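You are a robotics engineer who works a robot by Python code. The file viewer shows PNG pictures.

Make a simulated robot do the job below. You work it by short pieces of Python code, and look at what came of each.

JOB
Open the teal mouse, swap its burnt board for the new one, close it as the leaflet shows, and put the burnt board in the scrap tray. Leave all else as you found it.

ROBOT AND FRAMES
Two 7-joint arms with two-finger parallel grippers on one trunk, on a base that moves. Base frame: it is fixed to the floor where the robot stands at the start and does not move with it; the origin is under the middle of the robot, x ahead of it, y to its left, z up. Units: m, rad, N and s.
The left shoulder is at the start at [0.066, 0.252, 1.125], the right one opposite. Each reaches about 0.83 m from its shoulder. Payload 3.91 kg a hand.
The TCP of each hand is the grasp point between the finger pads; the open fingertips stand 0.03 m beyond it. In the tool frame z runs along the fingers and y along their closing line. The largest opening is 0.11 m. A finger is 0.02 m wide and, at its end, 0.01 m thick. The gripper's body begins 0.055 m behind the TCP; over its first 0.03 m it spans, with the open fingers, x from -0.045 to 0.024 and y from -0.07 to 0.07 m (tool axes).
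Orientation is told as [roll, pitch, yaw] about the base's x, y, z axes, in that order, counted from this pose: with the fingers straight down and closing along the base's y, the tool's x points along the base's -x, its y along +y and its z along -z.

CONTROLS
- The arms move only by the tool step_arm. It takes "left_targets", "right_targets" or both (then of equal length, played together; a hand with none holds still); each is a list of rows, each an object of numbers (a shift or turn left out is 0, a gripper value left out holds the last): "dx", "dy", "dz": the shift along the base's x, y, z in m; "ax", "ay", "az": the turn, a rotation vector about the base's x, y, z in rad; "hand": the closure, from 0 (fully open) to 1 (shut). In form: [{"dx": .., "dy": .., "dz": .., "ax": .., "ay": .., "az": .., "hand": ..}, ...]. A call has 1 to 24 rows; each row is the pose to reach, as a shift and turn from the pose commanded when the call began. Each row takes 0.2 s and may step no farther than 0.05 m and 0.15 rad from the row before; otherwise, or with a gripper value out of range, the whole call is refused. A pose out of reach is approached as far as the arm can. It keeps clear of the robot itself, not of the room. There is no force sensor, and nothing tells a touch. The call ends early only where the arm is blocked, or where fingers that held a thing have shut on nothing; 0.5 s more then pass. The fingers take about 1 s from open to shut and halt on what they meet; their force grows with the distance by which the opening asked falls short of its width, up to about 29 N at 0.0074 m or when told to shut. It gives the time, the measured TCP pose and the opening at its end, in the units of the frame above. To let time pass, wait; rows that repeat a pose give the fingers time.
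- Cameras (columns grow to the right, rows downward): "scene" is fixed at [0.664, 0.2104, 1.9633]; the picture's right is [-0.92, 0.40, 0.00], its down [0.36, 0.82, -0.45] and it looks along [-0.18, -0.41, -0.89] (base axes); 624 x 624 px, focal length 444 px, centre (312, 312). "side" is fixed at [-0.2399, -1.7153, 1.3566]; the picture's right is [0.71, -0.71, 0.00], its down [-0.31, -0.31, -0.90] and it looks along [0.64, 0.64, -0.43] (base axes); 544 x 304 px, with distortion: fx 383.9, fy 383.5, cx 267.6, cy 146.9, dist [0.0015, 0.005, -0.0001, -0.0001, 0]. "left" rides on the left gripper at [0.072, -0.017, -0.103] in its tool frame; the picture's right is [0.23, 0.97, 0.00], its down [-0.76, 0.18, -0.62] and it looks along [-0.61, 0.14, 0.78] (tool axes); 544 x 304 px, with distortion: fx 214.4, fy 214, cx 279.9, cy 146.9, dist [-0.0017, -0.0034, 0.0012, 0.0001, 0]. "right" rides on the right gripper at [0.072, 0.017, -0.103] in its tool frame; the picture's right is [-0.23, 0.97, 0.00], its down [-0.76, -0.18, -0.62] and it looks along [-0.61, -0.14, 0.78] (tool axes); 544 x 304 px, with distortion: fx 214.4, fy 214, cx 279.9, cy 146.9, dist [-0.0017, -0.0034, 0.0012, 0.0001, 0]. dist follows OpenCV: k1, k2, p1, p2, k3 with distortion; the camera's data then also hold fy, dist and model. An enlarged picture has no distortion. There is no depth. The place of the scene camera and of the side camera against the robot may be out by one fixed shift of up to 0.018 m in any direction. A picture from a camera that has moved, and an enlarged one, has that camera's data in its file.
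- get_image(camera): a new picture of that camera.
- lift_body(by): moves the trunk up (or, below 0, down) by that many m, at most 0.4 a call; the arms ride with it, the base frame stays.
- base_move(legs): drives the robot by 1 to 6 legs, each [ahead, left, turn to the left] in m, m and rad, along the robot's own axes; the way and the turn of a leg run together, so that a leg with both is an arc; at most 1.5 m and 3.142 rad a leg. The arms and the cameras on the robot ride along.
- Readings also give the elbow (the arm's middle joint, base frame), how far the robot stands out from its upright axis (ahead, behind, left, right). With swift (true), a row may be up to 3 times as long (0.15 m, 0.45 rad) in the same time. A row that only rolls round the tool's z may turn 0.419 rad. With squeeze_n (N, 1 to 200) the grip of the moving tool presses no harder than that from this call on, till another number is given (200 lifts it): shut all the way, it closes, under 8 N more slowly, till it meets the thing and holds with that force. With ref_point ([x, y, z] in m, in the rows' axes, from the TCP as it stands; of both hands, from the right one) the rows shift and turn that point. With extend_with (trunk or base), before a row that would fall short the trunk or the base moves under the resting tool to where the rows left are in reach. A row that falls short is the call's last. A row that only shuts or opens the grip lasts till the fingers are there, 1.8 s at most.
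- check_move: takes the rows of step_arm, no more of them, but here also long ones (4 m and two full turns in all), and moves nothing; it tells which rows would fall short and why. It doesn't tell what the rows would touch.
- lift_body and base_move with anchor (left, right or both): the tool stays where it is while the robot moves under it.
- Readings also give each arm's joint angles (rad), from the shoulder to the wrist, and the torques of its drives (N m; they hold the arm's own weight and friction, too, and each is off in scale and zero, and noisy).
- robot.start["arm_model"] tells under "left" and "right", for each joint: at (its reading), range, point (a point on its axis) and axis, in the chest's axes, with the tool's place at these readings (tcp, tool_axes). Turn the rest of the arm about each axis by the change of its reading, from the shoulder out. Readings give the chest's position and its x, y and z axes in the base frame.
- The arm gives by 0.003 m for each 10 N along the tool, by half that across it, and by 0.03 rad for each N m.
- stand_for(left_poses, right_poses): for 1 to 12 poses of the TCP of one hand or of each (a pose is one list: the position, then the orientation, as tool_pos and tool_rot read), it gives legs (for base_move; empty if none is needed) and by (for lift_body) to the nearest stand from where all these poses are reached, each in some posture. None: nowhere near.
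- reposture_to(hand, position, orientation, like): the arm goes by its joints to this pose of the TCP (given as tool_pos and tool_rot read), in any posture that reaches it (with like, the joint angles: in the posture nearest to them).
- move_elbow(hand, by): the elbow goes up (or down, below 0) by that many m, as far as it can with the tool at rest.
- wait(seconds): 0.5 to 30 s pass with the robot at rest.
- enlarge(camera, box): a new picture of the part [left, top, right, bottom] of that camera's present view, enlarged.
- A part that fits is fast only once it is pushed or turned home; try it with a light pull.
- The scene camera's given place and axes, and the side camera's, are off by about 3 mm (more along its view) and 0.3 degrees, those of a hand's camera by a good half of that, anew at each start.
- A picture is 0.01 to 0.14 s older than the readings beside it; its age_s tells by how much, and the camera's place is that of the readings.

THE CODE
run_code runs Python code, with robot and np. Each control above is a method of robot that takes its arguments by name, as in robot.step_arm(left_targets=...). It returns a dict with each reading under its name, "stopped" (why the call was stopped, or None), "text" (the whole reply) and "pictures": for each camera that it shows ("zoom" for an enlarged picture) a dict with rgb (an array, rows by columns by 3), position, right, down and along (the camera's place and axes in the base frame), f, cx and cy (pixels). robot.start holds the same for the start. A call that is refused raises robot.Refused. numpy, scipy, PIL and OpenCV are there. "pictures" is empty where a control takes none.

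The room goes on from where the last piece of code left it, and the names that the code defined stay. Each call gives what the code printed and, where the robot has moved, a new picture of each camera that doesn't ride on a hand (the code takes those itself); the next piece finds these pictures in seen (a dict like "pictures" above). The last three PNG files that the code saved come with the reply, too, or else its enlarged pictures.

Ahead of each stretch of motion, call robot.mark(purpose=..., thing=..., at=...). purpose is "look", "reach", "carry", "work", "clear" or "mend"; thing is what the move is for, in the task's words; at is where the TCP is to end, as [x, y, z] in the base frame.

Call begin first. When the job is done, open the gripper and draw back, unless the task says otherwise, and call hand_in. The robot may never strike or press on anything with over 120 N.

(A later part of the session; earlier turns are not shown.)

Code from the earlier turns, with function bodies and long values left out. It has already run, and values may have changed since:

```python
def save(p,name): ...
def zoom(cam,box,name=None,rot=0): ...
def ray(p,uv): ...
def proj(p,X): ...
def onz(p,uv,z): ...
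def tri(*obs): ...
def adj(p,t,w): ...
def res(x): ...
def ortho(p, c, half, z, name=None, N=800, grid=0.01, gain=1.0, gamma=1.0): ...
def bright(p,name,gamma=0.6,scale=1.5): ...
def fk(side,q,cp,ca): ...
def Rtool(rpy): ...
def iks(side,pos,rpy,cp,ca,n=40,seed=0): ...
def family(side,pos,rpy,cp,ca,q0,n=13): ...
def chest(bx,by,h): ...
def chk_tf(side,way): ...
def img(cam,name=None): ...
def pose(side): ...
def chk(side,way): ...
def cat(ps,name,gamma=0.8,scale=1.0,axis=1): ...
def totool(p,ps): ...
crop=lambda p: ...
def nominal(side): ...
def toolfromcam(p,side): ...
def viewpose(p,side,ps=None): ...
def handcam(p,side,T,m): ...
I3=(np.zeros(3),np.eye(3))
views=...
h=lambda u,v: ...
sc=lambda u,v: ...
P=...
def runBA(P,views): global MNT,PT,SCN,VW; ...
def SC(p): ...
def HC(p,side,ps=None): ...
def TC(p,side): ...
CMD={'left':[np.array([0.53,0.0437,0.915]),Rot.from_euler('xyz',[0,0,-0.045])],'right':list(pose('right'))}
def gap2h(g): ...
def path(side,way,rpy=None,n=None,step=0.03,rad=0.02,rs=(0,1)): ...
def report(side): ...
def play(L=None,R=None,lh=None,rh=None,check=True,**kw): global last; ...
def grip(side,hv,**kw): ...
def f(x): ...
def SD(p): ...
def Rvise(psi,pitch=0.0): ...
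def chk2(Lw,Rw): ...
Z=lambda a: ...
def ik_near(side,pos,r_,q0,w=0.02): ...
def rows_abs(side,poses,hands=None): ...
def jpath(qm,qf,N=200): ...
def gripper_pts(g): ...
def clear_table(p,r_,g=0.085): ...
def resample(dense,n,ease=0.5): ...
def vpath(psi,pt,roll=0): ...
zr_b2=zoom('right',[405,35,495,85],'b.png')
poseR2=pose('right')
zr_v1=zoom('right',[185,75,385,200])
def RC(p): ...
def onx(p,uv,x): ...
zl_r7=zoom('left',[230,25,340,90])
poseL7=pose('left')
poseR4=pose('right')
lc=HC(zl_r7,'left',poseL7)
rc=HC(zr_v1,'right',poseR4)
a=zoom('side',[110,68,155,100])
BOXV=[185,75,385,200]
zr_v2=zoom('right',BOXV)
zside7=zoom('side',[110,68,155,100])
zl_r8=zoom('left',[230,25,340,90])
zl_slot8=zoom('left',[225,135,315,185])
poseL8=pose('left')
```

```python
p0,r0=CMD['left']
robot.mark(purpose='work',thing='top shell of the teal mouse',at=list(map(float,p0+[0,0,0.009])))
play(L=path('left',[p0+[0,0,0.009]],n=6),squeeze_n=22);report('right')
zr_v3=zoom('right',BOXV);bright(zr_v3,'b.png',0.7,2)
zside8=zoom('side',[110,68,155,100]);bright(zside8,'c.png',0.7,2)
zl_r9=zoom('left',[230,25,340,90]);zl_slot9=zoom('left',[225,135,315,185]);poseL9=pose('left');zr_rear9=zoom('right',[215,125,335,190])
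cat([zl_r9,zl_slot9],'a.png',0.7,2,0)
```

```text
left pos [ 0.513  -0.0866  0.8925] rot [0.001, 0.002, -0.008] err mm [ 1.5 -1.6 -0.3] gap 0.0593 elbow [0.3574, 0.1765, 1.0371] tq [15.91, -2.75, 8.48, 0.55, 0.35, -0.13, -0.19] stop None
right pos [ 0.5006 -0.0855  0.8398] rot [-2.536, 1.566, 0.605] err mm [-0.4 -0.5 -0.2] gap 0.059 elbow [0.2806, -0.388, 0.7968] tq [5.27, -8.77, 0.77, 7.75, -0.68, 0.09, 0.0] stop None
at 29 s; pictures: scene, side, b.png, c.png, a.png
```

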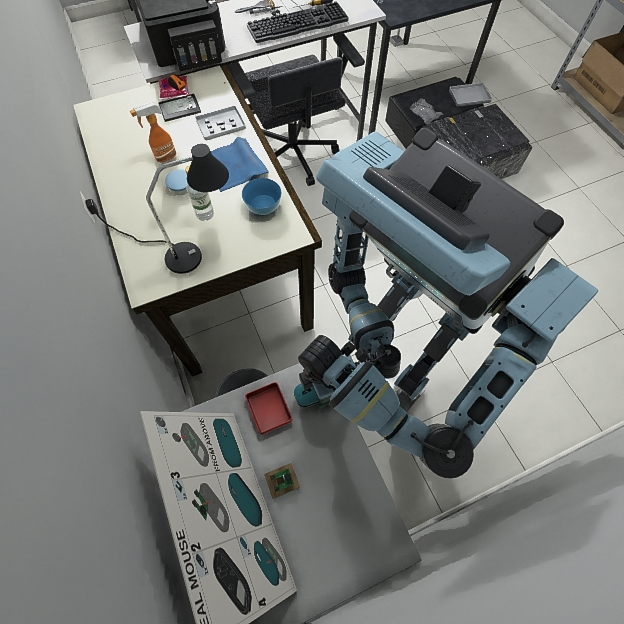

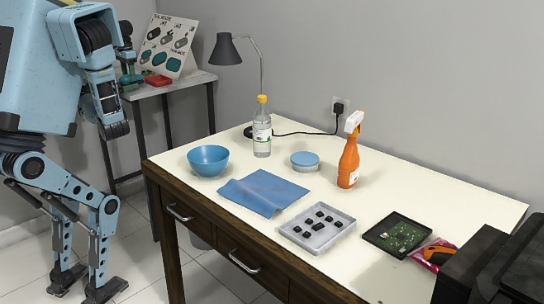

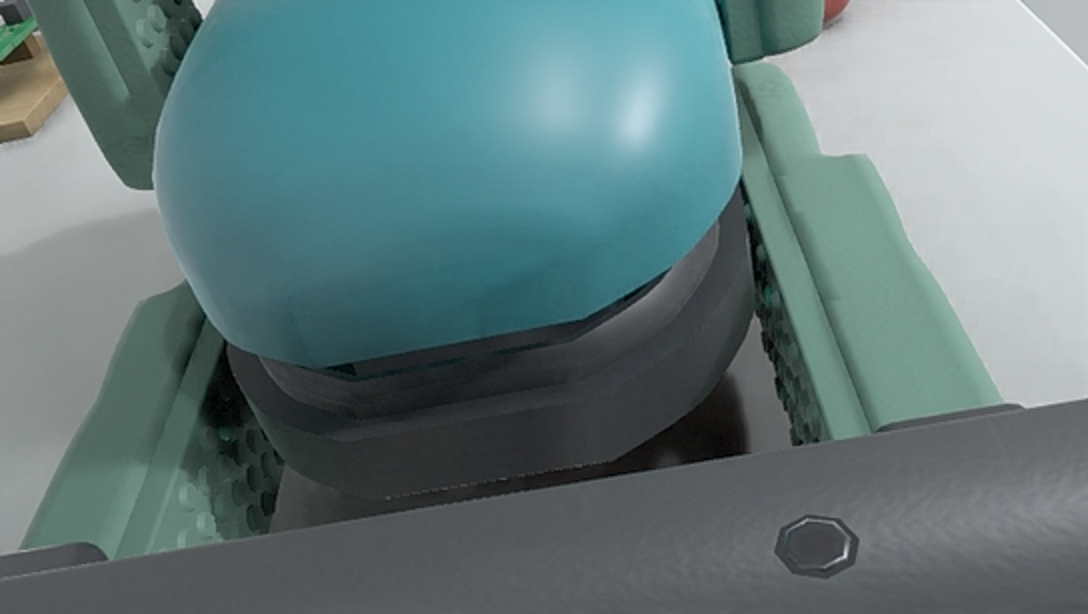

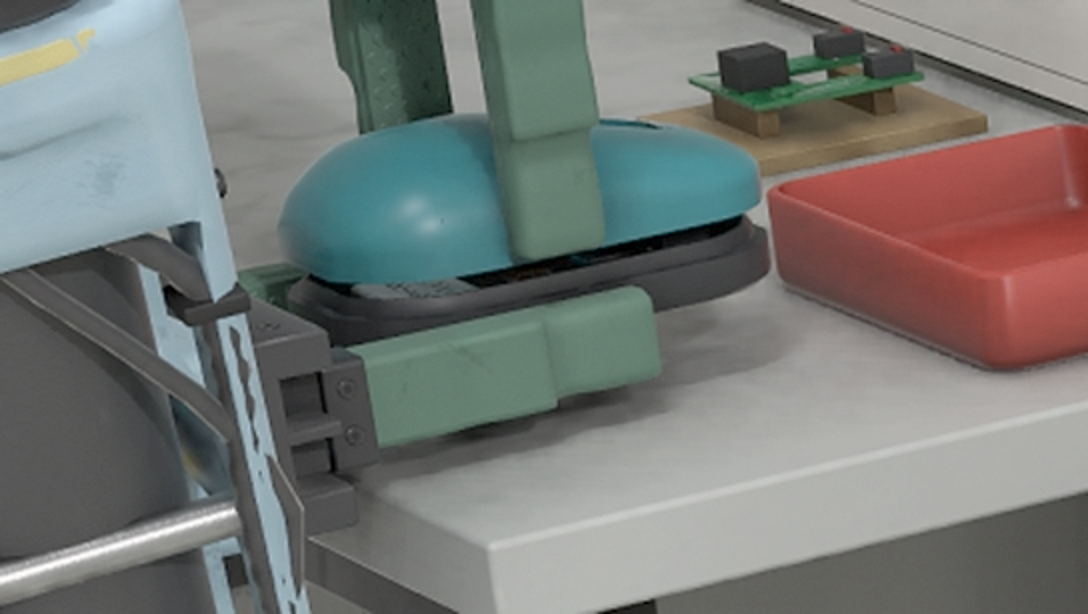

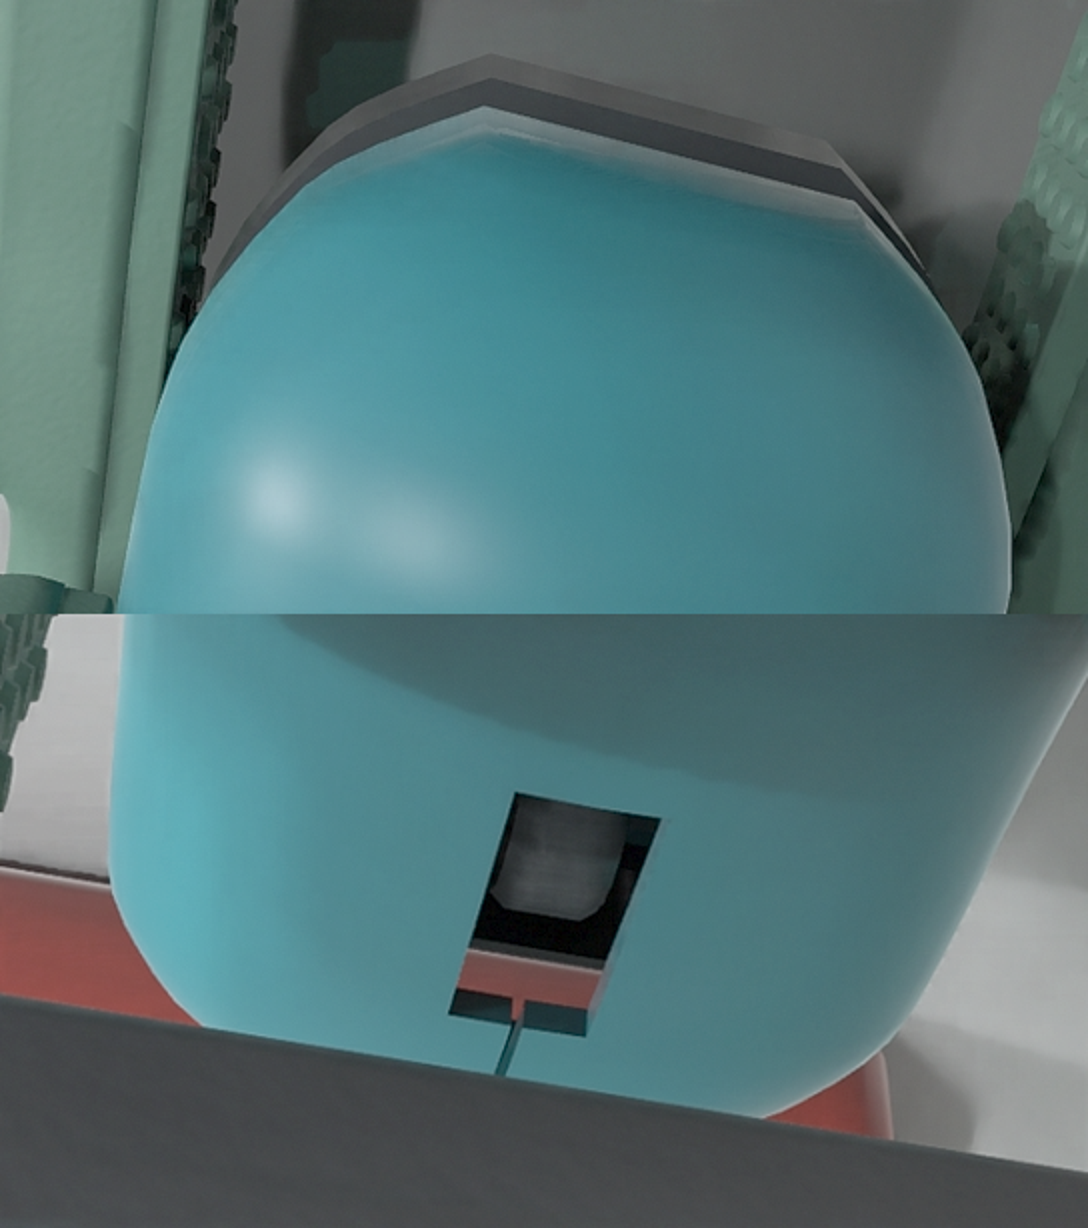

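```python
p0,r0=CMD['left'];TOPP=np.array([0.55,0.075,0.8548])
robot.mark(purpose='carry',thing='top shell of the teal mouse',at=TOPP.tolist())
W=path('left',[[p0[0],p0[1],0.93],[TOPP[0],TOPP[1],0.92],TOPP+[0,0,0.003]],n=15,rad=0.017)+[(TOPP+[0,0,0.001],r0),(TOPP,r0)]
print(np.array([w[0] for w in W]))
play(L=W);report('right')
zl_r10=zoom('left',[230,25,340,90]);zl_slot10=zoom('left',[225,135,315,185]);poseL10=pose('left')
zside9=zoom('side',[100,62,165,100])
cat([zl_r10,zside9],'a.png',0.7,2,0)
zr_v4=zoom('right',[185,55,385,180]);bright(zr_v4,'b.png',0.6,2)
BOXS=[285,355,355,425]
zs_base=zoom('scene',BOXS);ortho(SC(zs_base),(0.522,-0.085),0.06,0.856,'c.png',gamma=0.55,N=1000)
```

```text
[[ 0.5115 -0.085   0.8999]
 [ 0.5115 -0.085   0.9111]
 [ 0.5128 -0.0795  0.9236]
 [ 0.5167 -0.0634  0.928 ]
 [ 0.5212 -0.0445  0.9275]
 [ 0.5261 -0.0242  0.9262]
 [ 0.5313 -0.0029  0.9249]
 [ 0.5364  0.0186  0.9235]
 [ 0.5416  0.0399  0.9222]
 [ 0.5464  0.0602  0.9207]
 [ 0.5494  0.0727  0.9077]
 [ 0.55    0.0749  0.8906]
 [ 0.55    0.075   0.8761]
 [ 0.55    0.075   0.8649]
 [ 0.55    0.075   0.8578]
 [ 0.55    0.075   0.8558]
 [ 0.55    0.075   0.8548]]
left pos [0.5502 0.0757 0.8547] rot [0.0, 0.002, -0.005] err mm [ 0.2  0.7 -0.1] gap 0.0593 elbow [0.3007, 0.2598, 1.0401] tq [16.55, -1.14, 8.57, 0.14, 0.33, -0.04, -0.25] stop None
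right pos [ 0.5007 -0.0854  0.8399] rot [-2.484, 1.567, 0.656] err mm [-0.3 -0.4 -0.1] gap 0.059 elbow [0.2806, -0.388, 0.7968] tq [5.2, -8.79, 0.68, 7.73, -0.7, 0.09, 0.01] stop None
at 32 s; pictures: scene, side, a.png, b.png, c.png
```

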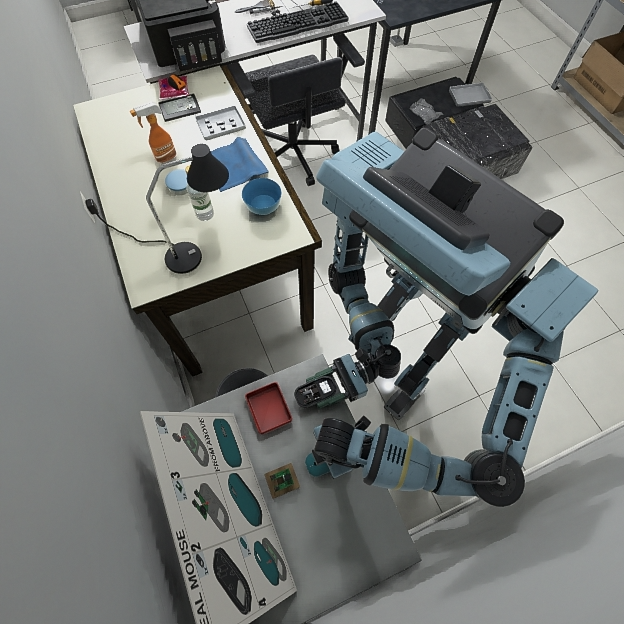

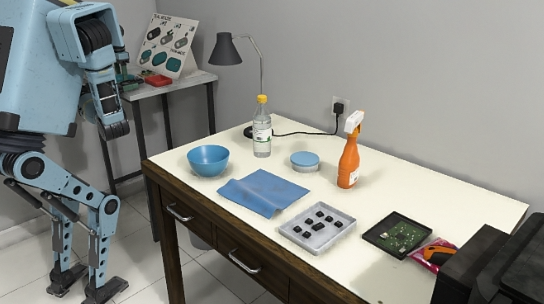

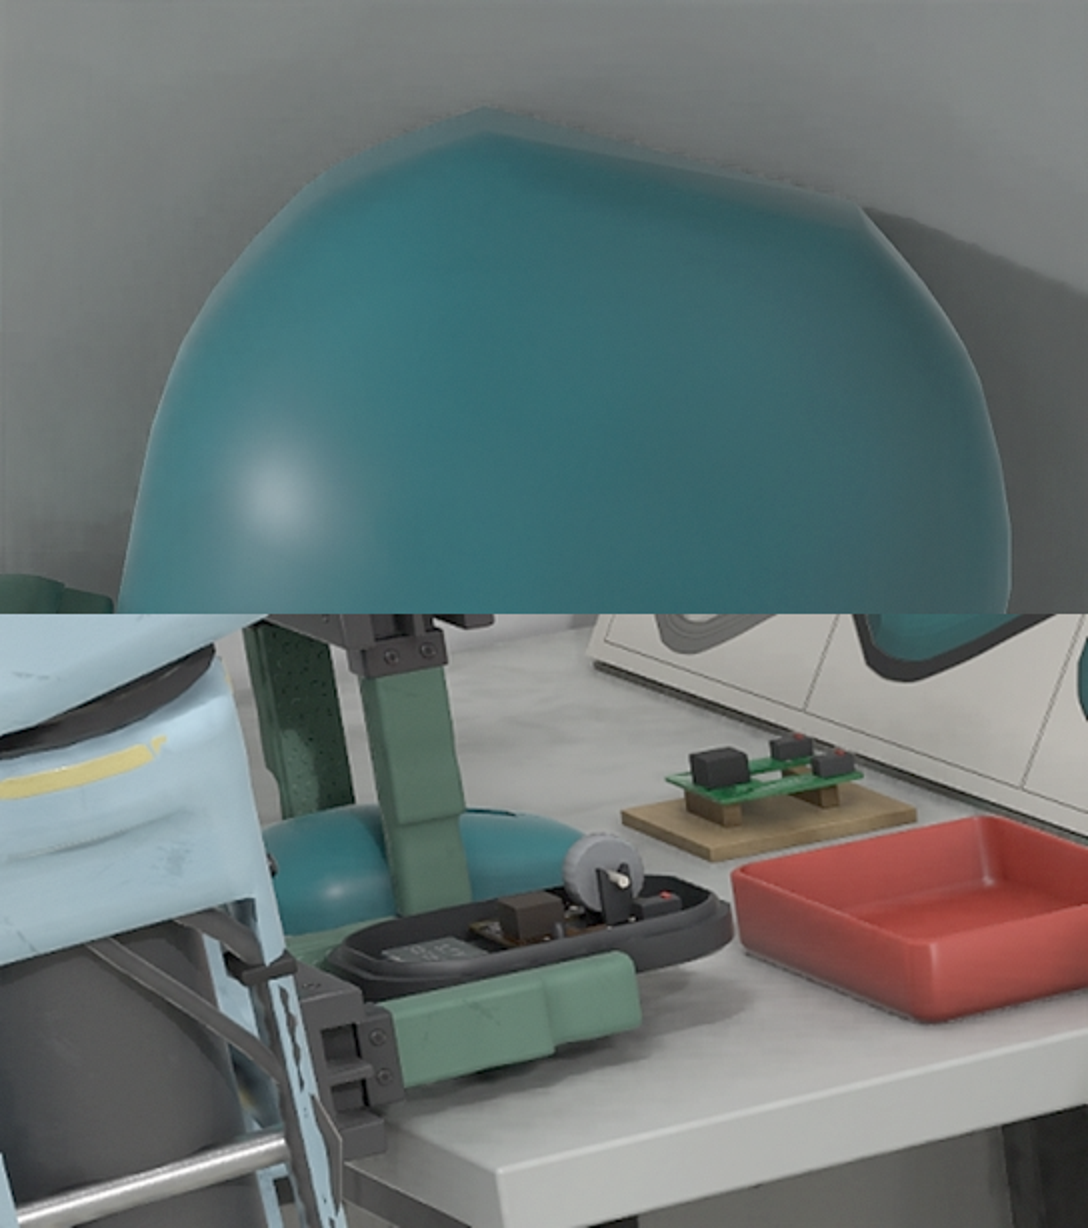

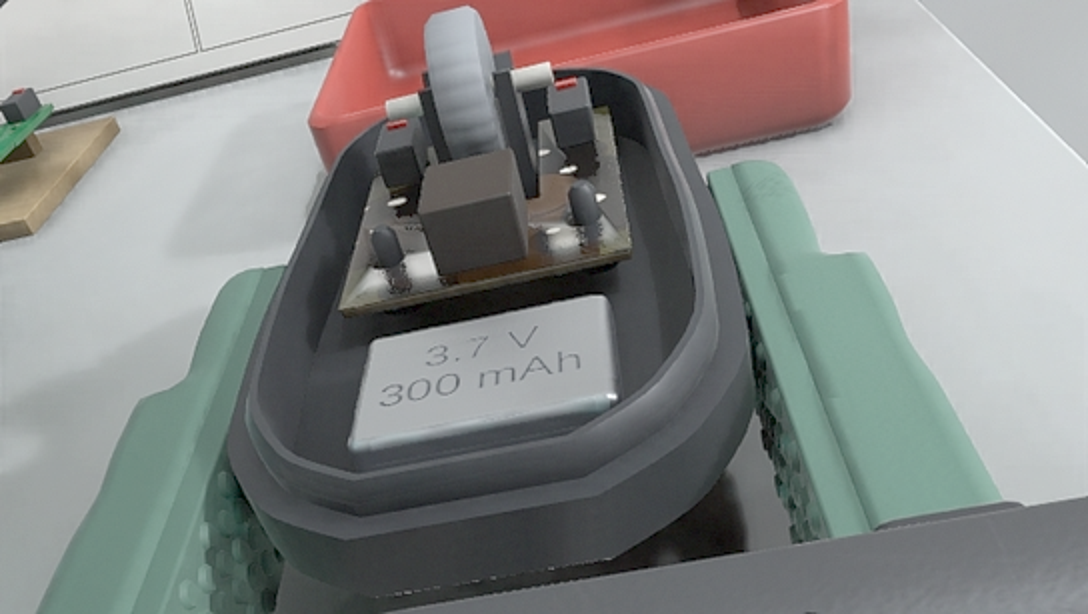

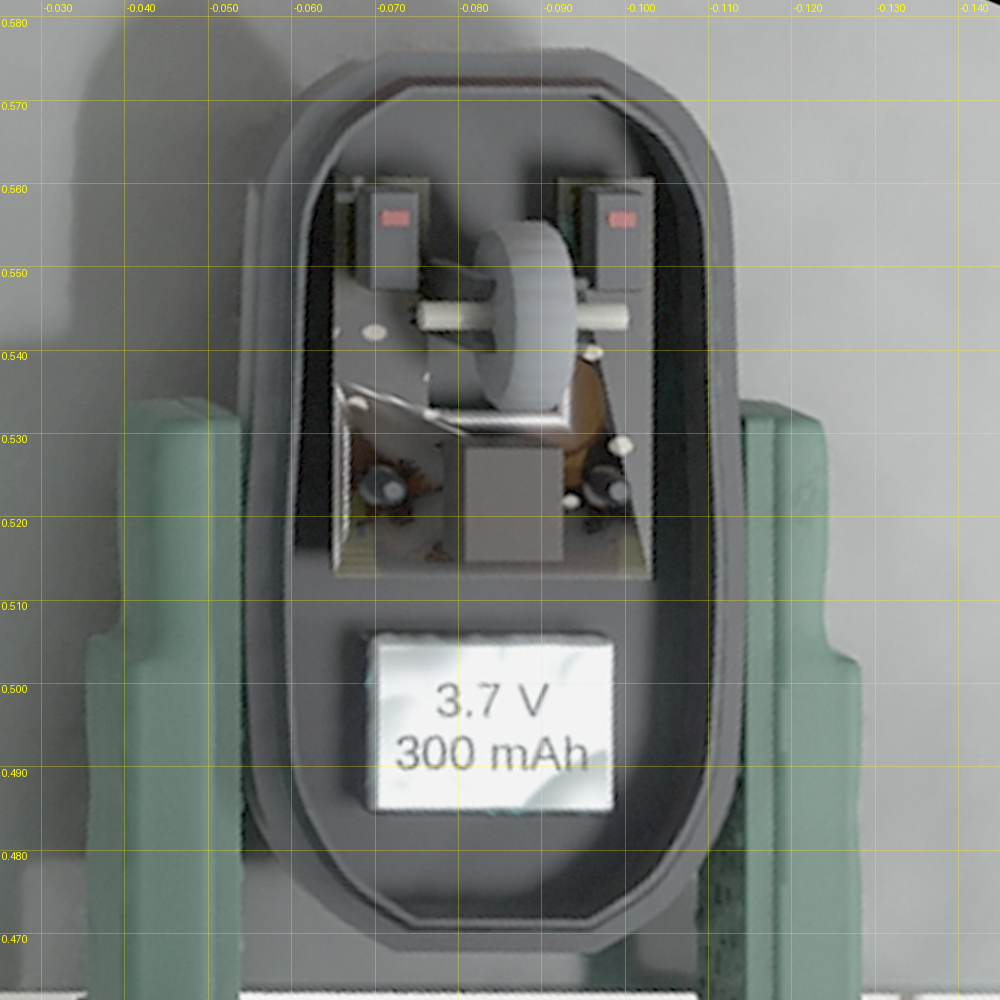

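```python
BOXW=[230,52,320,102];BOXB=[232,72,322,122]
zr_w0=zoom('right',BOXW);zr_b0=zoom('right',BOXB);poseR10=pose('right')
cat([zr_w0,zr_b0],'a.png',0.55,2,0)
BOXD=[124,76,146,89]
zside10=zoom('side',BOXD);bright(zside10,'b.png',0.55,2)
zs_in=zoom('scene',[298,378,328,408]);bright(zs_in,'c.png',0.55,2)
```

```text
at 32 s; pictures: a.png, b.png, c.png
```

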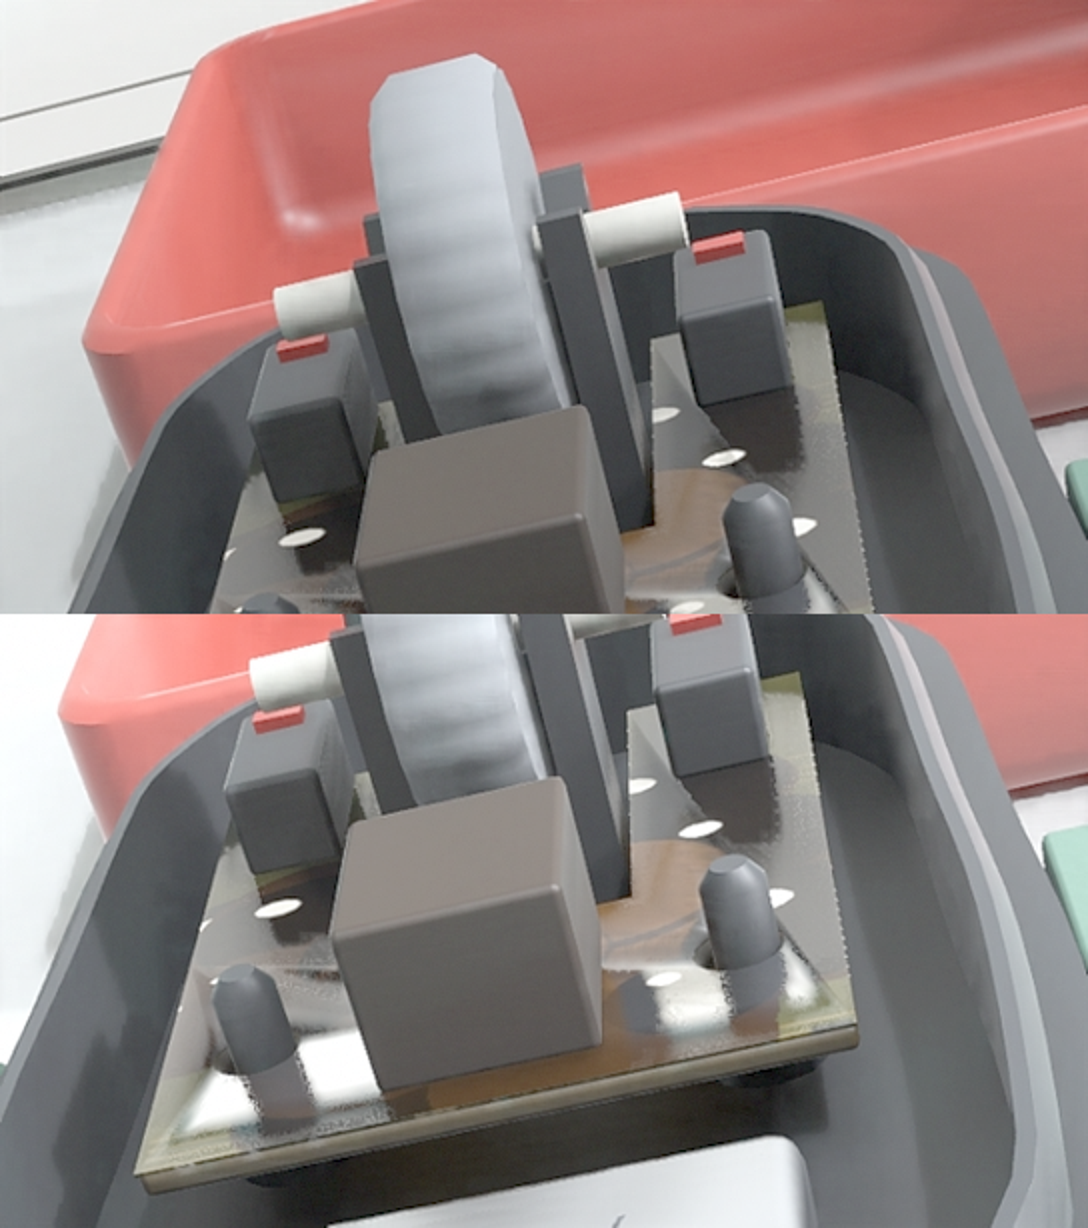

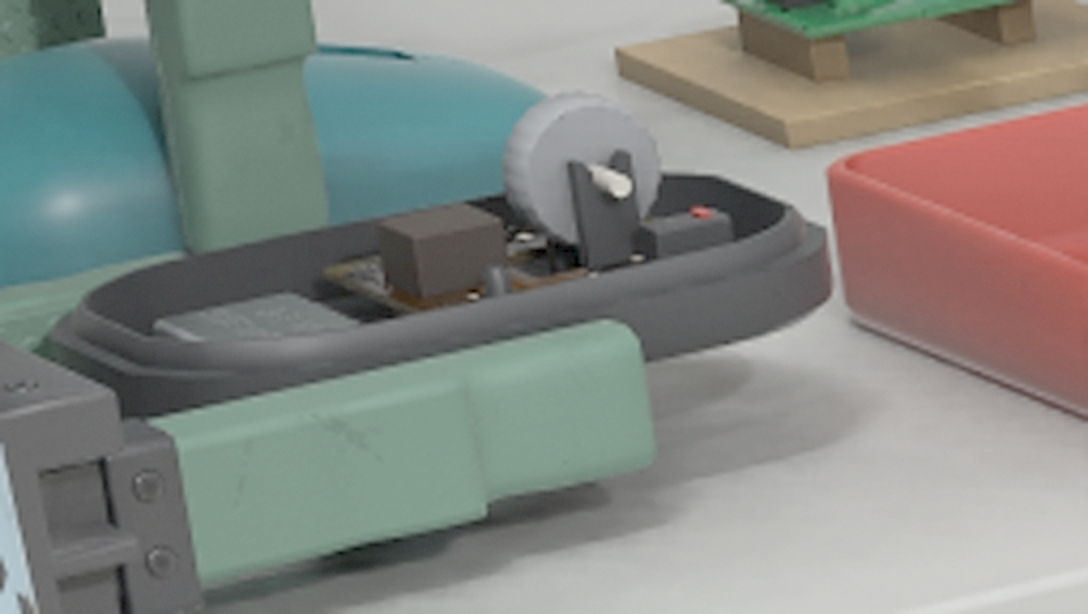

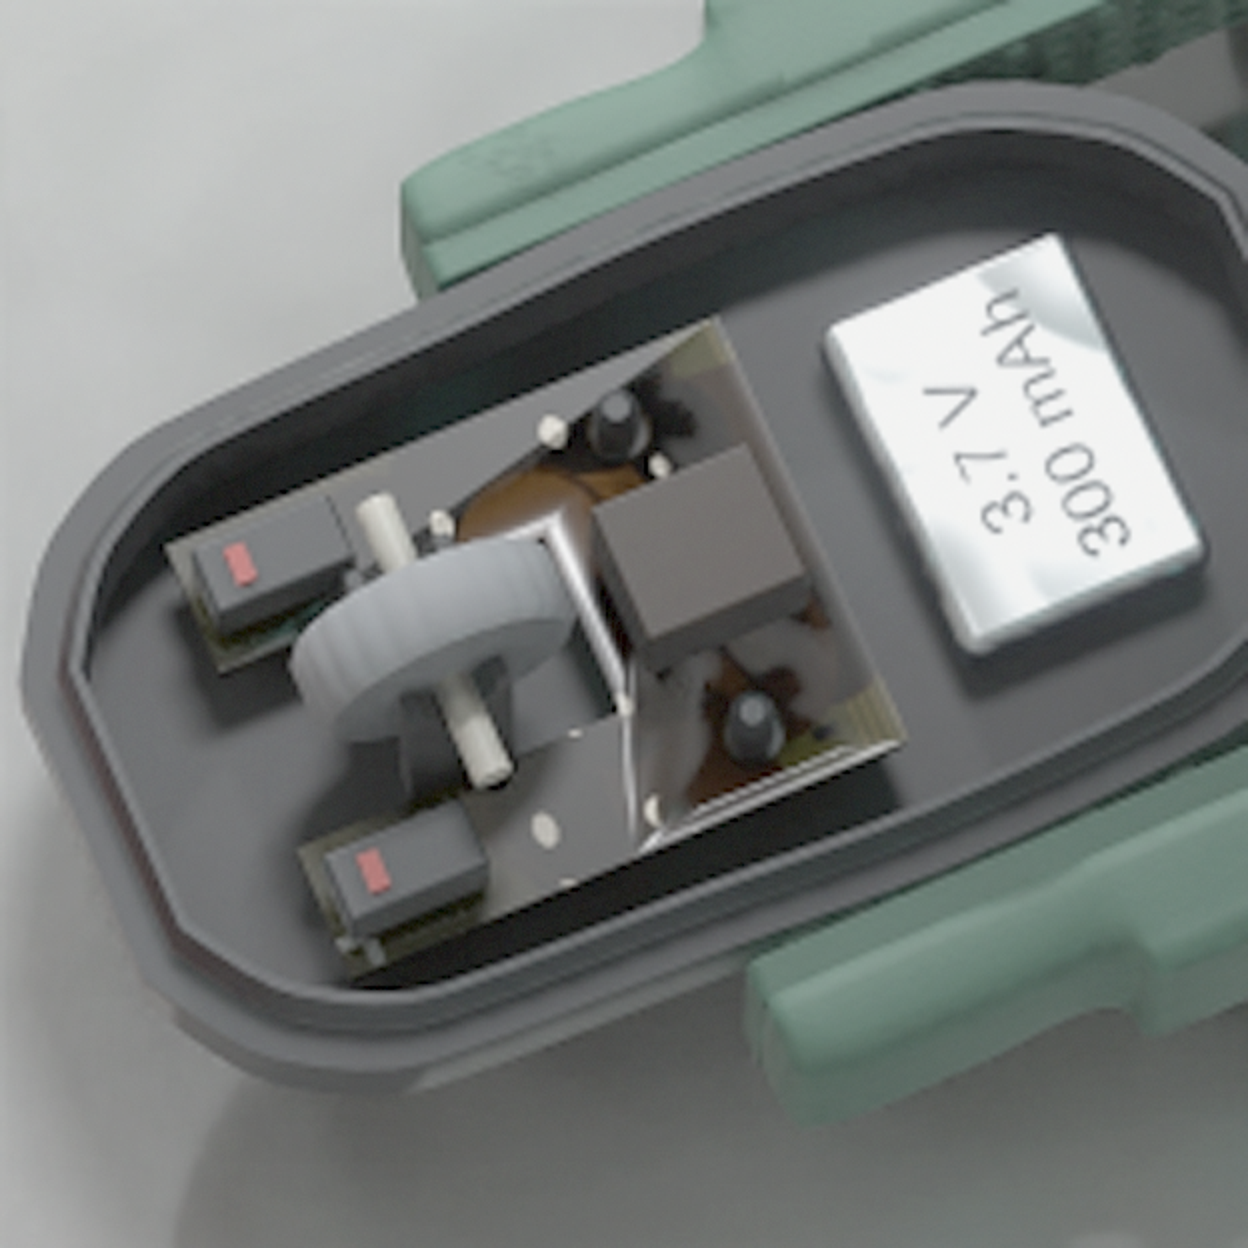

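```python
TR=viewpose(zr_w0,'right',poseR10);print(TR)
views['rv']=('right',TR,False)
g=lambda u,v:((u-.5)/2,(v-.5)/2)
P.update({
'pegL':[('s',zs_in,g(753,710)),('rv',zr_b0,h(237,973))],
'pegR':[('s',zs_in,g(617,408)),('rv',zr_b0,h(729,863))],
'oRedL':[('s',zs_in,g(373,871)),('rv',zr_b0,h(278,715))],
'oRedR':[('s',zs_in,g(240,564)),('rv',zr_w0,h(718,242))],
'oNL':[('s',zs_in,g(905,738)),('rv',zr_b0,h(134,1174))],
'oNR':[('s',zs_in,g(717,317)),('rv',zr_b0,h(857,1023))],
'oFR':[('s',zs_in,g(164,545)),('rv',zr_b0,h(800,672))],
'ocNL':[('s',zs_in,g(803,573)),('rv',zr_b0,h(331,936))],
'ocNR':[('s',zs_in,g(746,444)),('rv',zr_b0,h(558,886))],
'ocFR':[('s',zs_in,g(593,508)),('rv',zr_b0,h(563,775))],
'ocFL':[('s',zs_in,g(649,640)),('rv',zr_b0,h(349,823))],
'axL':[('s',zs_in,g(494,775)),('rv',zr_w0,h(278,313))],
'axR':[('s',zs_in,g(373,501)),('rv',zr_w0,h(685,219))],
})
views['r2']=('right',viewpose(zr_b2,'right',poseR2),False)
for n,uv in dict(stNR=(165,278),stNL=(37,128),stFR=(511,209),bNL=(126,97),bNR=(218,190),redL=(352,41),redR=(434,105)).items():P[n].append(('r2',zr_b2,uv))
views['l8']=('left',viewpose(zl_r8,'left',poseL8),False)
P['seamR']=[('l8',zl_r8,h(485,107)),('rv',zr_v2,h(601,397))]
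P['seamL']=[('l8',zl_r8,h(854,201)),('rv',zr_v2,h(347,441))]
runBA(P,views)
```

```text
(array([ 0.5008, -0.085 ,  0.8396]), array([[-0.0021, -0.0006,  1.    ],
       [-0.0011, -1.    , -0.0006],
       [ 1.    , -0.0011,  0.0021]]))
cost 38.84384283854145 124 max 4.811985047009898
L [-0.001  -0.0003 -0.0002  0.0008 -0.0002  0.0003] [0.0004 0.0002 0.0005 0.0007 0.0017 0.0009]
R [ 0.0008  0.0018 -0.0018 -0.0021 -0.0017  0.    ]
scene [-0.0009  0.0048 -0.0074  0.0009  0.      0.0002] odo [ 0.0002  0.0006 -0.0006] geom [ 0.0098  0.0556  0.0302  0.0233 -0.0636  0.0458  0.0251]
stNR [0.6436 0.0474 0.824 ] [0.0004 0.0003 0.0006]
stNL [0.6455 0.1069 0.8241] [0.0004 0.0003 0.0006]
stFL [0.7155 0.1044 0.8238] [0.0006 0.0004 0.0009]
stFR [0.7133 0.0452 0.8245] [0.0005 0.0004 0.0006]
stNLb [0.6454 0.1072 0.8197] [0.0005 0.0004 0.0006]
redR [0.6988 0.0619 0.8419] [0.0005 0.0004 0.0006]
redL [0.6997 0.0889 0.8419] [0.0005 0.0004 0.0006]
holeL [0.6668 0.0898 0.8342] [0.0005 0.0004 0.0007]
bNL [0.6562 0.0957 0.8352] [0.0004 0.0003 0.0006]
bNR [0.655  0.058  0.8356] [0.0004 0.0003 0.0006]
cNL [0.6588 0.0822 0.8442] [0.0004 0.0004 0.0006]
cNR [0.6583 0.0709 0.8443] [0.0004 0.0003 0.0006]
cFL [0.6723 0.0819 0.8443] [0.0005 0.0004 0.0006]
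slNR [0.5513 0.0404 0.8529] [0.0004 0.0003 0.0008]
slNL [0.5522 0.0493 0.8524] [0.0004 0.0003 0.0007]
slFR [0.5751 0.0391 0.8471] [0.0005 0.0003 0.0007]
slFL [0.5757 0.0479 0.8471] [0.0005 0.0003 0.0007]
pegL [ 0.5226 -0.0721  0.8554] [0.0005 0.0003 0.0005]
pegR [ 0.5225 -0.099   0.8556] [0.0005 0.0003 0.0005]
oRedL [ 0.5554 -0.0719  0.857 ] [0.0005 0.0003 0.0005]
oRedR [ 0.5553 -0.0987  0.8573] [0.0005 0.0003 0.0005]
oNL [ 0.5118 -0.0663  0.8507] [0.0005 0.0003 0.0005]
oNR [ 0.5114 -0.1039  0.8509] [0.0005 0.0003 0.0005]
oFR [ 0.5596 -0.1045  0.8506] [0.0005 0.0003 0.0005]
ocNL [ 0.5149 -0.0793  0.8598] [0.0005 0.0003 0.0005]
ocNR [ 0.5148 -0.0909  0.8598] [0.0005 0.0003 0.0005]
ocFR [ 0.5281 -0.0911  0.8599] [0.0005 0.0003 0.0005]
ocFL [ 0.5283 -0.0793  0.8599] [0.0005 0.0003 0.0005]
axL [ 0.5442 -0.0734  0.863 ] [0.0005 0.0003 0.0005]
axR [ 0.5442 -0.0976  0.8629] [0.0005 0.0003 0.0005]
seamR [ 0.4662 -0.0975  0.8517] [0.0005 0.0003 0.0008]
seamL [ 0.4663 -0.0738  0.8518] [0.0005 0.0004 0.0008]
at 32 s; pictures: none, as the robot has not moved
```

```python
robot.mark(purpose='clear',thing='top shell of the teal mouse',at=TOPP.tolist())
grip('left',gap2h(0.074))
zl_r11=zoom('left',[230,25,340,90]);zl_slot11=zoom('left',[225,135,315,185])
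WH=np.array([0.5440,-0.0852,0.898])
robot.mark(purpose='reach',thing='wheel of the teal mouse',at=WH.tolist())
W=path('left',[[TOPP[0],TOPP[1],0.915],[WH[0],WH[1],0.932],WH],[0,0,0],n=14,rad=0.025)
hs=[gap2h(0.074) if (w[0][2]<0.893 and w[0][1]>0) else gap2h(0.02) for w in W]
print(np.c_[np.array([w[0] for w in W]),hs])
play(L=W,lh=hs);report('right')
BOXL=[228,78,328,134]
def look3(boxr=BOXW,boxl=BOXL,boxd=[122,72,150,88]):
    o={'r':zoom('right',boxr),'l':zoom('left',boxl),'d':zoom('side',boxd),'pose':pose('left'),'cmd':[CMD['left'][0].copy(),CMD['left'][1]]}
    cat([o['r'],o['l']],'a.png',0.6,2,0);bright(o['d'],'b.png',0.6,2);return o
w0=look3()
cat([zl_r11,zl_slot11],'c.png',0.7,2,0)
```

```text
left pos [0.55   0.0749 0.854 ] rot [0.0, 0.002, -0.005] err mm [ 0.  -0.1 -0.8] gap 0.074 elbow [0.2993, 0.2589, 1.0419] tq [17.01, -1.02, 8.52, -0.2, 0.38, -0.11, -0.22] stop None
[[ 0.55    0.075   0.8622  0.3273]
 [ 0.55    0.075   0.874   0.3273]
 [ 0.55    0.075   0.8894  0.3273]
 [ 0.5497  0.0681  0.9057  0.8182]
 [ 0.5491  0.0504  0.9153  0.8182]
 [ 0.5483  0.029   0.9198  0.8182]
 [ 0.5474  0.0066  0.9223  0.8182]
 [ 0.5466 -0.0158  0.9246  0.8182]
 [ 0.5458 -0.0376  0.9269  0.8182]
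 [ 0.545  -0.0579  0.9291  0.8182]
 [ 0.5443 -0.0759  0.9284  0.8182]
 [ 0.544  -0.085   0.9172  0.8182]
 [ 0.544  -0.0852  0.9054  0.8182]
 [ 0.544  -0.0852  0.898   0.8182]]
left pos [ 0.5444 -0.0861  0.8978] rot [0.003, 0.0, 0.0] err mm [ 0.4 -0.9 -0.2] gap 0.0202 elbow [0.3709, 0.1671, 1.0566] tq [16.06, -1.55, 8.37, 0.07, 0.25, -0.02, -0.17] stop None
right pos [ 0.5007 -0.0854  0.8398] rot [-2.47, 1.569, 0.67] err mm [-0.3 -0.4 -0.2] gap 0.059 elbow [0.2806, -0.388, 0.7968] tq [5.44, -8.43, 0.31, 7.77, -0.69, 0.11, -0.04] stop None
at 36 s; pictures: scene, side, a.png, b.png, c.png
```

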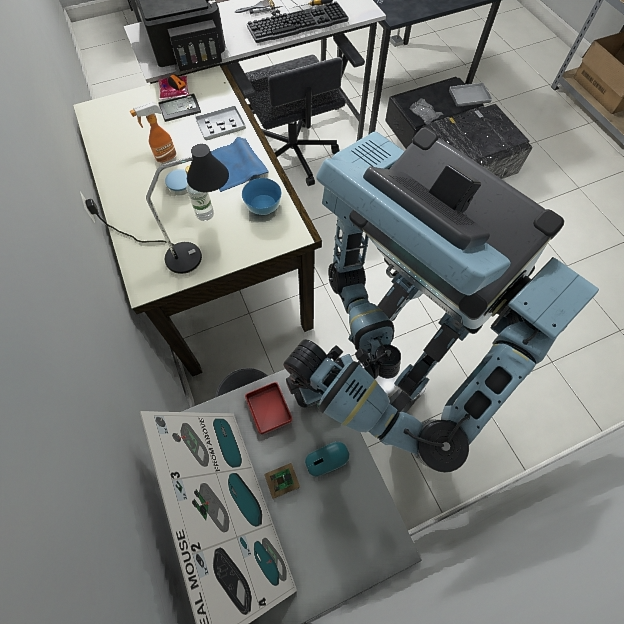

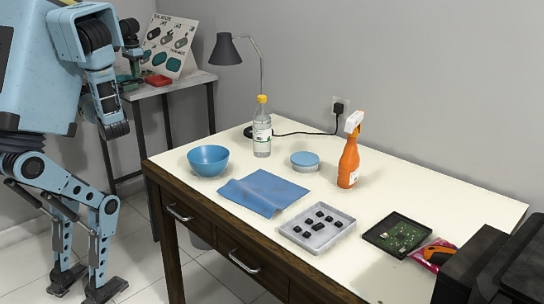

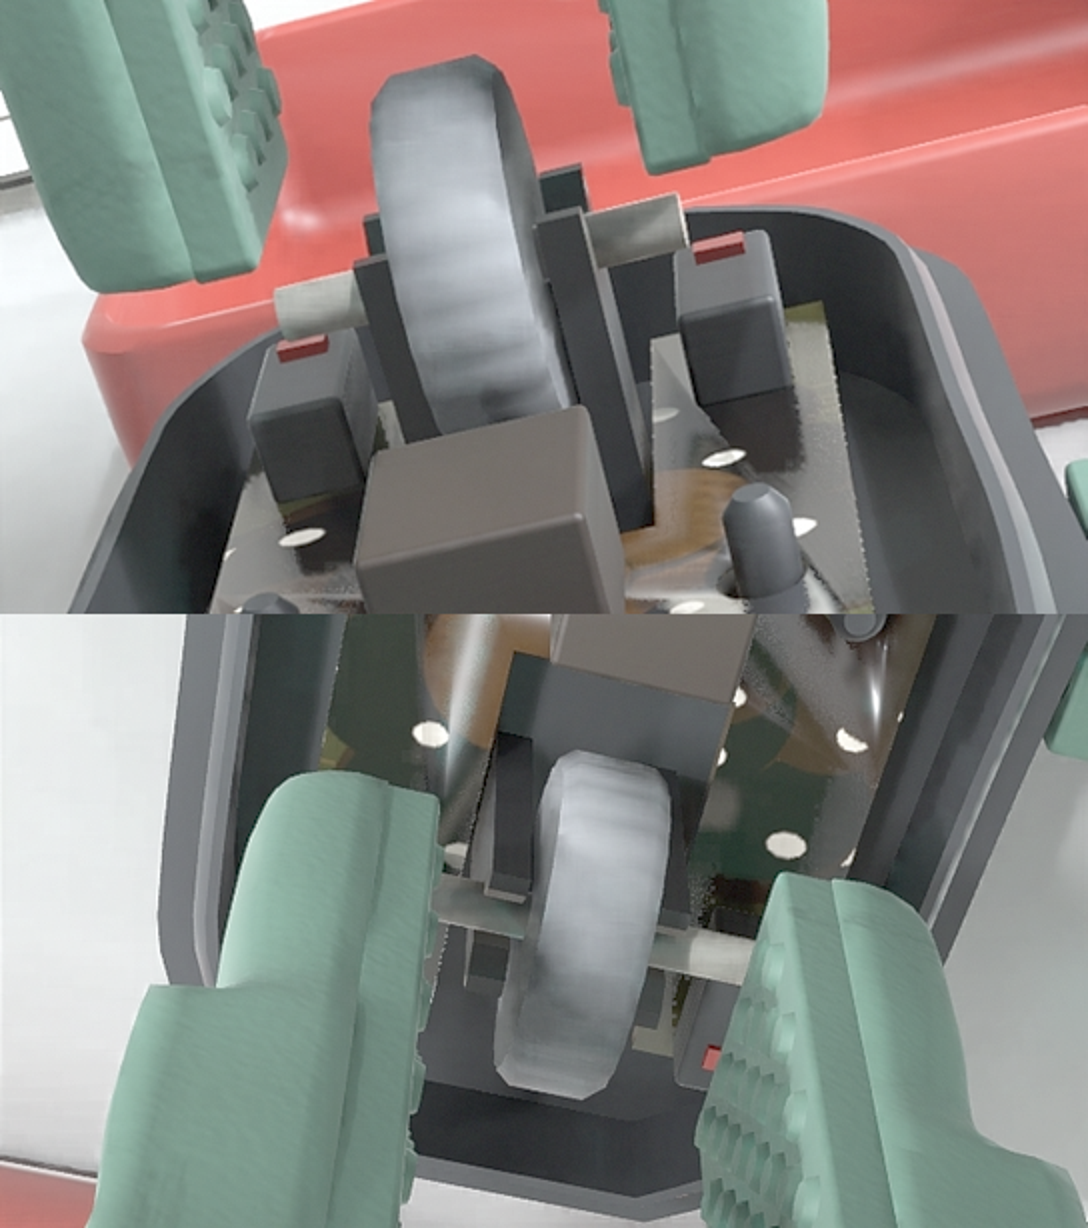

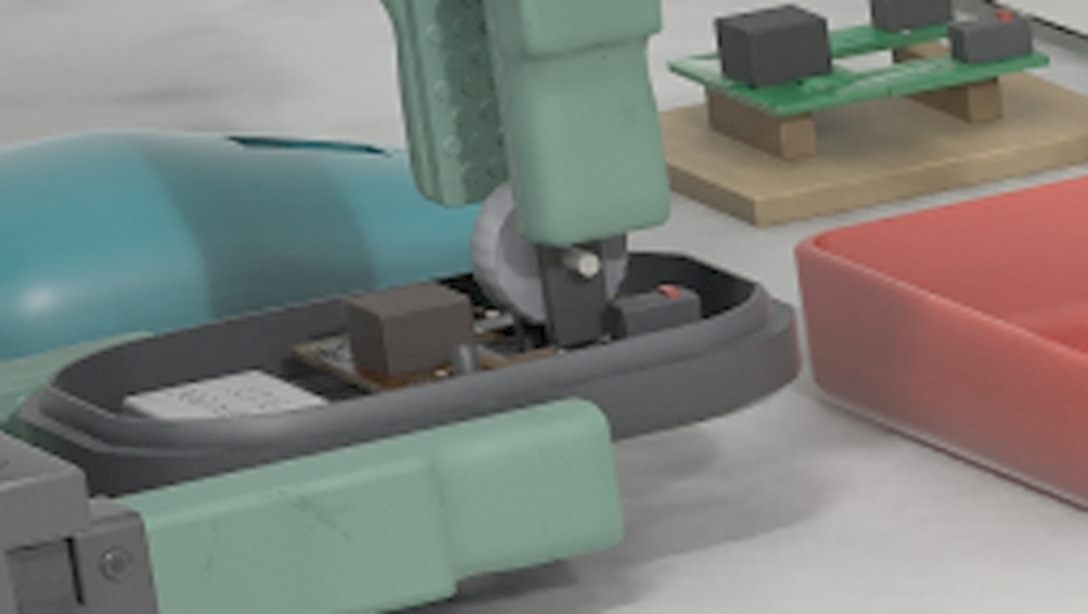

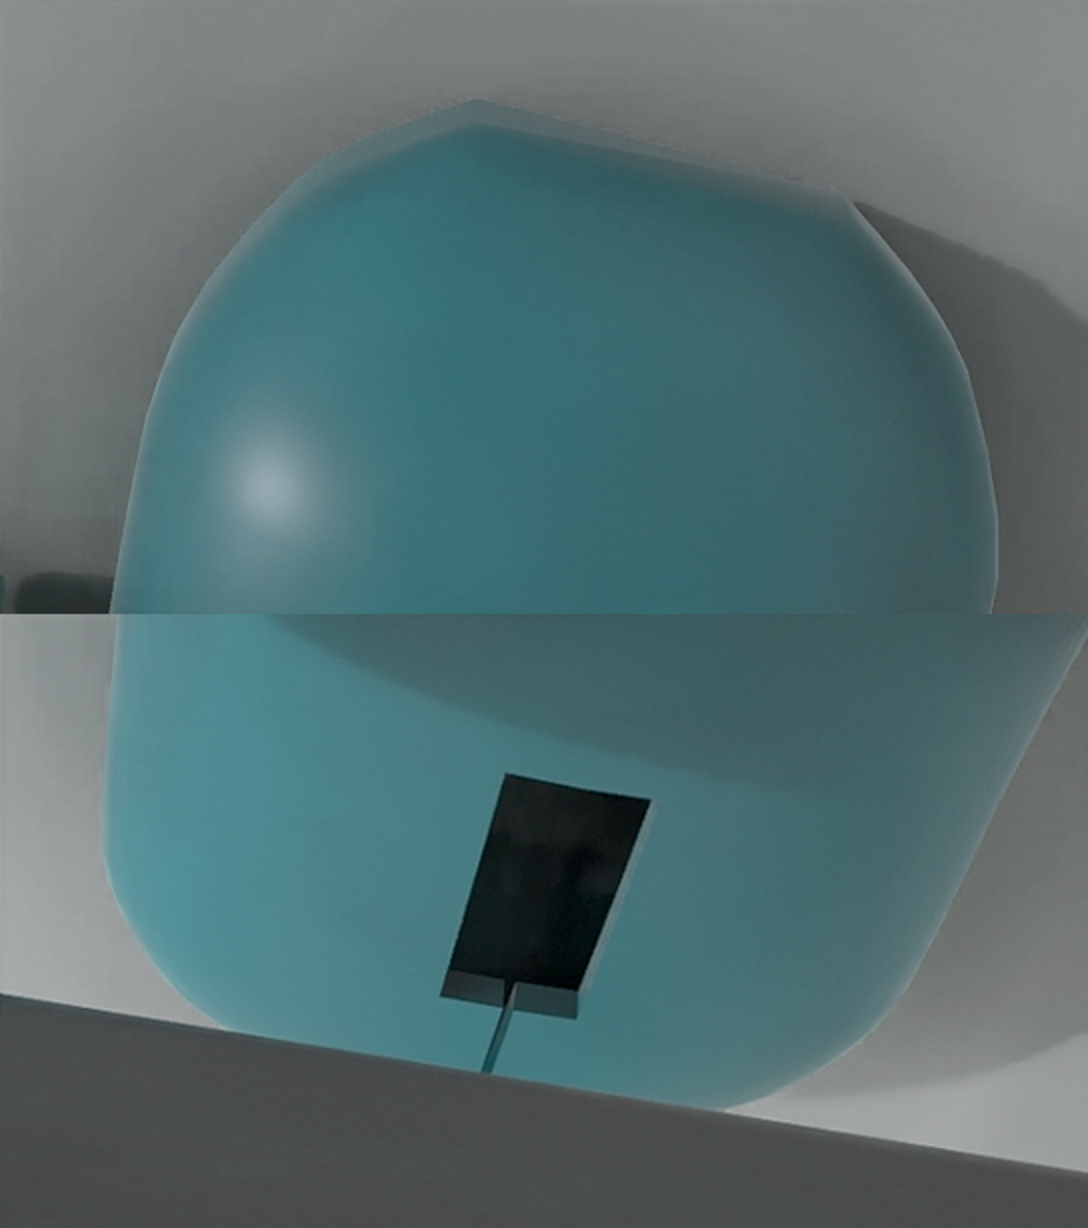

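```python
def RV(p):return handcam(p,'right',VW['rv'][1],MNT['right'])
for uv in((256,270),(648,175)):print('finger',onx(RV(w0['r']),h(*uv),0.5346))
for uv in((538,216),(580,207),(354,266)):print('fork',onx(RV(w0['r']),h(*uv),0.5402))
for uv in((386,74),(476,54)):print('wheel top',onx(RV(w0['r']),h(*uv),0.547))
lc=HC(w0['l'],'left',w0['pose']);print(viewpose(w0['l'],'left',w0['pose'])[0])
print(tri((lc,h(491,874)),(RV(w0['r']),h(580,211))),tri((lc,h(863,624)),(RV(zr_b0),h(237,973))))
```

```text
finger [ 0.5346 -0.0749  0.8687]
finger [ 0.5346 -0.0966  0.8688]
fork [ 0.5402 -0.0898  0.8662]
fork [ 0.5402 -0.0922  0.8662]
fork [ 0.5402 -0.0791  0.8659]
wheel top [ 0.547  -0.0828  0.8737]
wheel top [ 0.547  -0.088   0.8735]
[ 0.5438 -0.0864  0.8988]
(array([ 0.5397, -0.0925,  0.8661]), array([0.0003, 0.0003])) (array([ 0.5224, -0.0723,  0.8556]), array([0.0001, 0.0001]))
at 36 s; pictures: none, as the robot has not moved
```

```python
p0,r0=CMD['left']
robot.mark(purpose='work',thing='wheel of the teal mouse',at=list(map(float,p0+[0,0,0.008])))
grip('left',1.0,squeeze_n=12)
w1=look3();cat([w1['r'],w1['l']],'c.png',0.6,2,0)
play(L=path('left',[p0+[0,0,0.008]],n=5));report('right')
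w2=look3()
```

```text
left pos [ 0.5443 -0.0859  0.8978] rot [0.003, 0.0, 0.0] err mm [ 0.3 -0.7 -0.2] gap 0.0063 elbow [0.3709, 0.1671, 1.0566] tq [16.38, -2.01, 8.6, 0.04, 0.37, -0.1, -0.24] stop None
left pos [ 0.5433 -0.0862  0.9057] rot [0.003, 0.0, 0.001] err mm [-0.7 -1.  -0.3] gap 0.0063 elbow [0.3684, 0.166, 1.0623] tq [16.63, -2.47, 8.33, -0.03, 0.39, -0.12, -0.2] stop None
right pos [ 0.5007 -0.0854  0.8399] rot [-2.51, 1.567, 0.632] err mm [-0.3 -0.4 -0.1] gap 0.059 elbow [0.2806, -0.388, 0.7968] tq [5.44, -8.7, 0.4, 7.47, -0.67, 0.14, 0.0] stop None
at 38 s; pictures: scene, side, c.png, a.png, b.png
```

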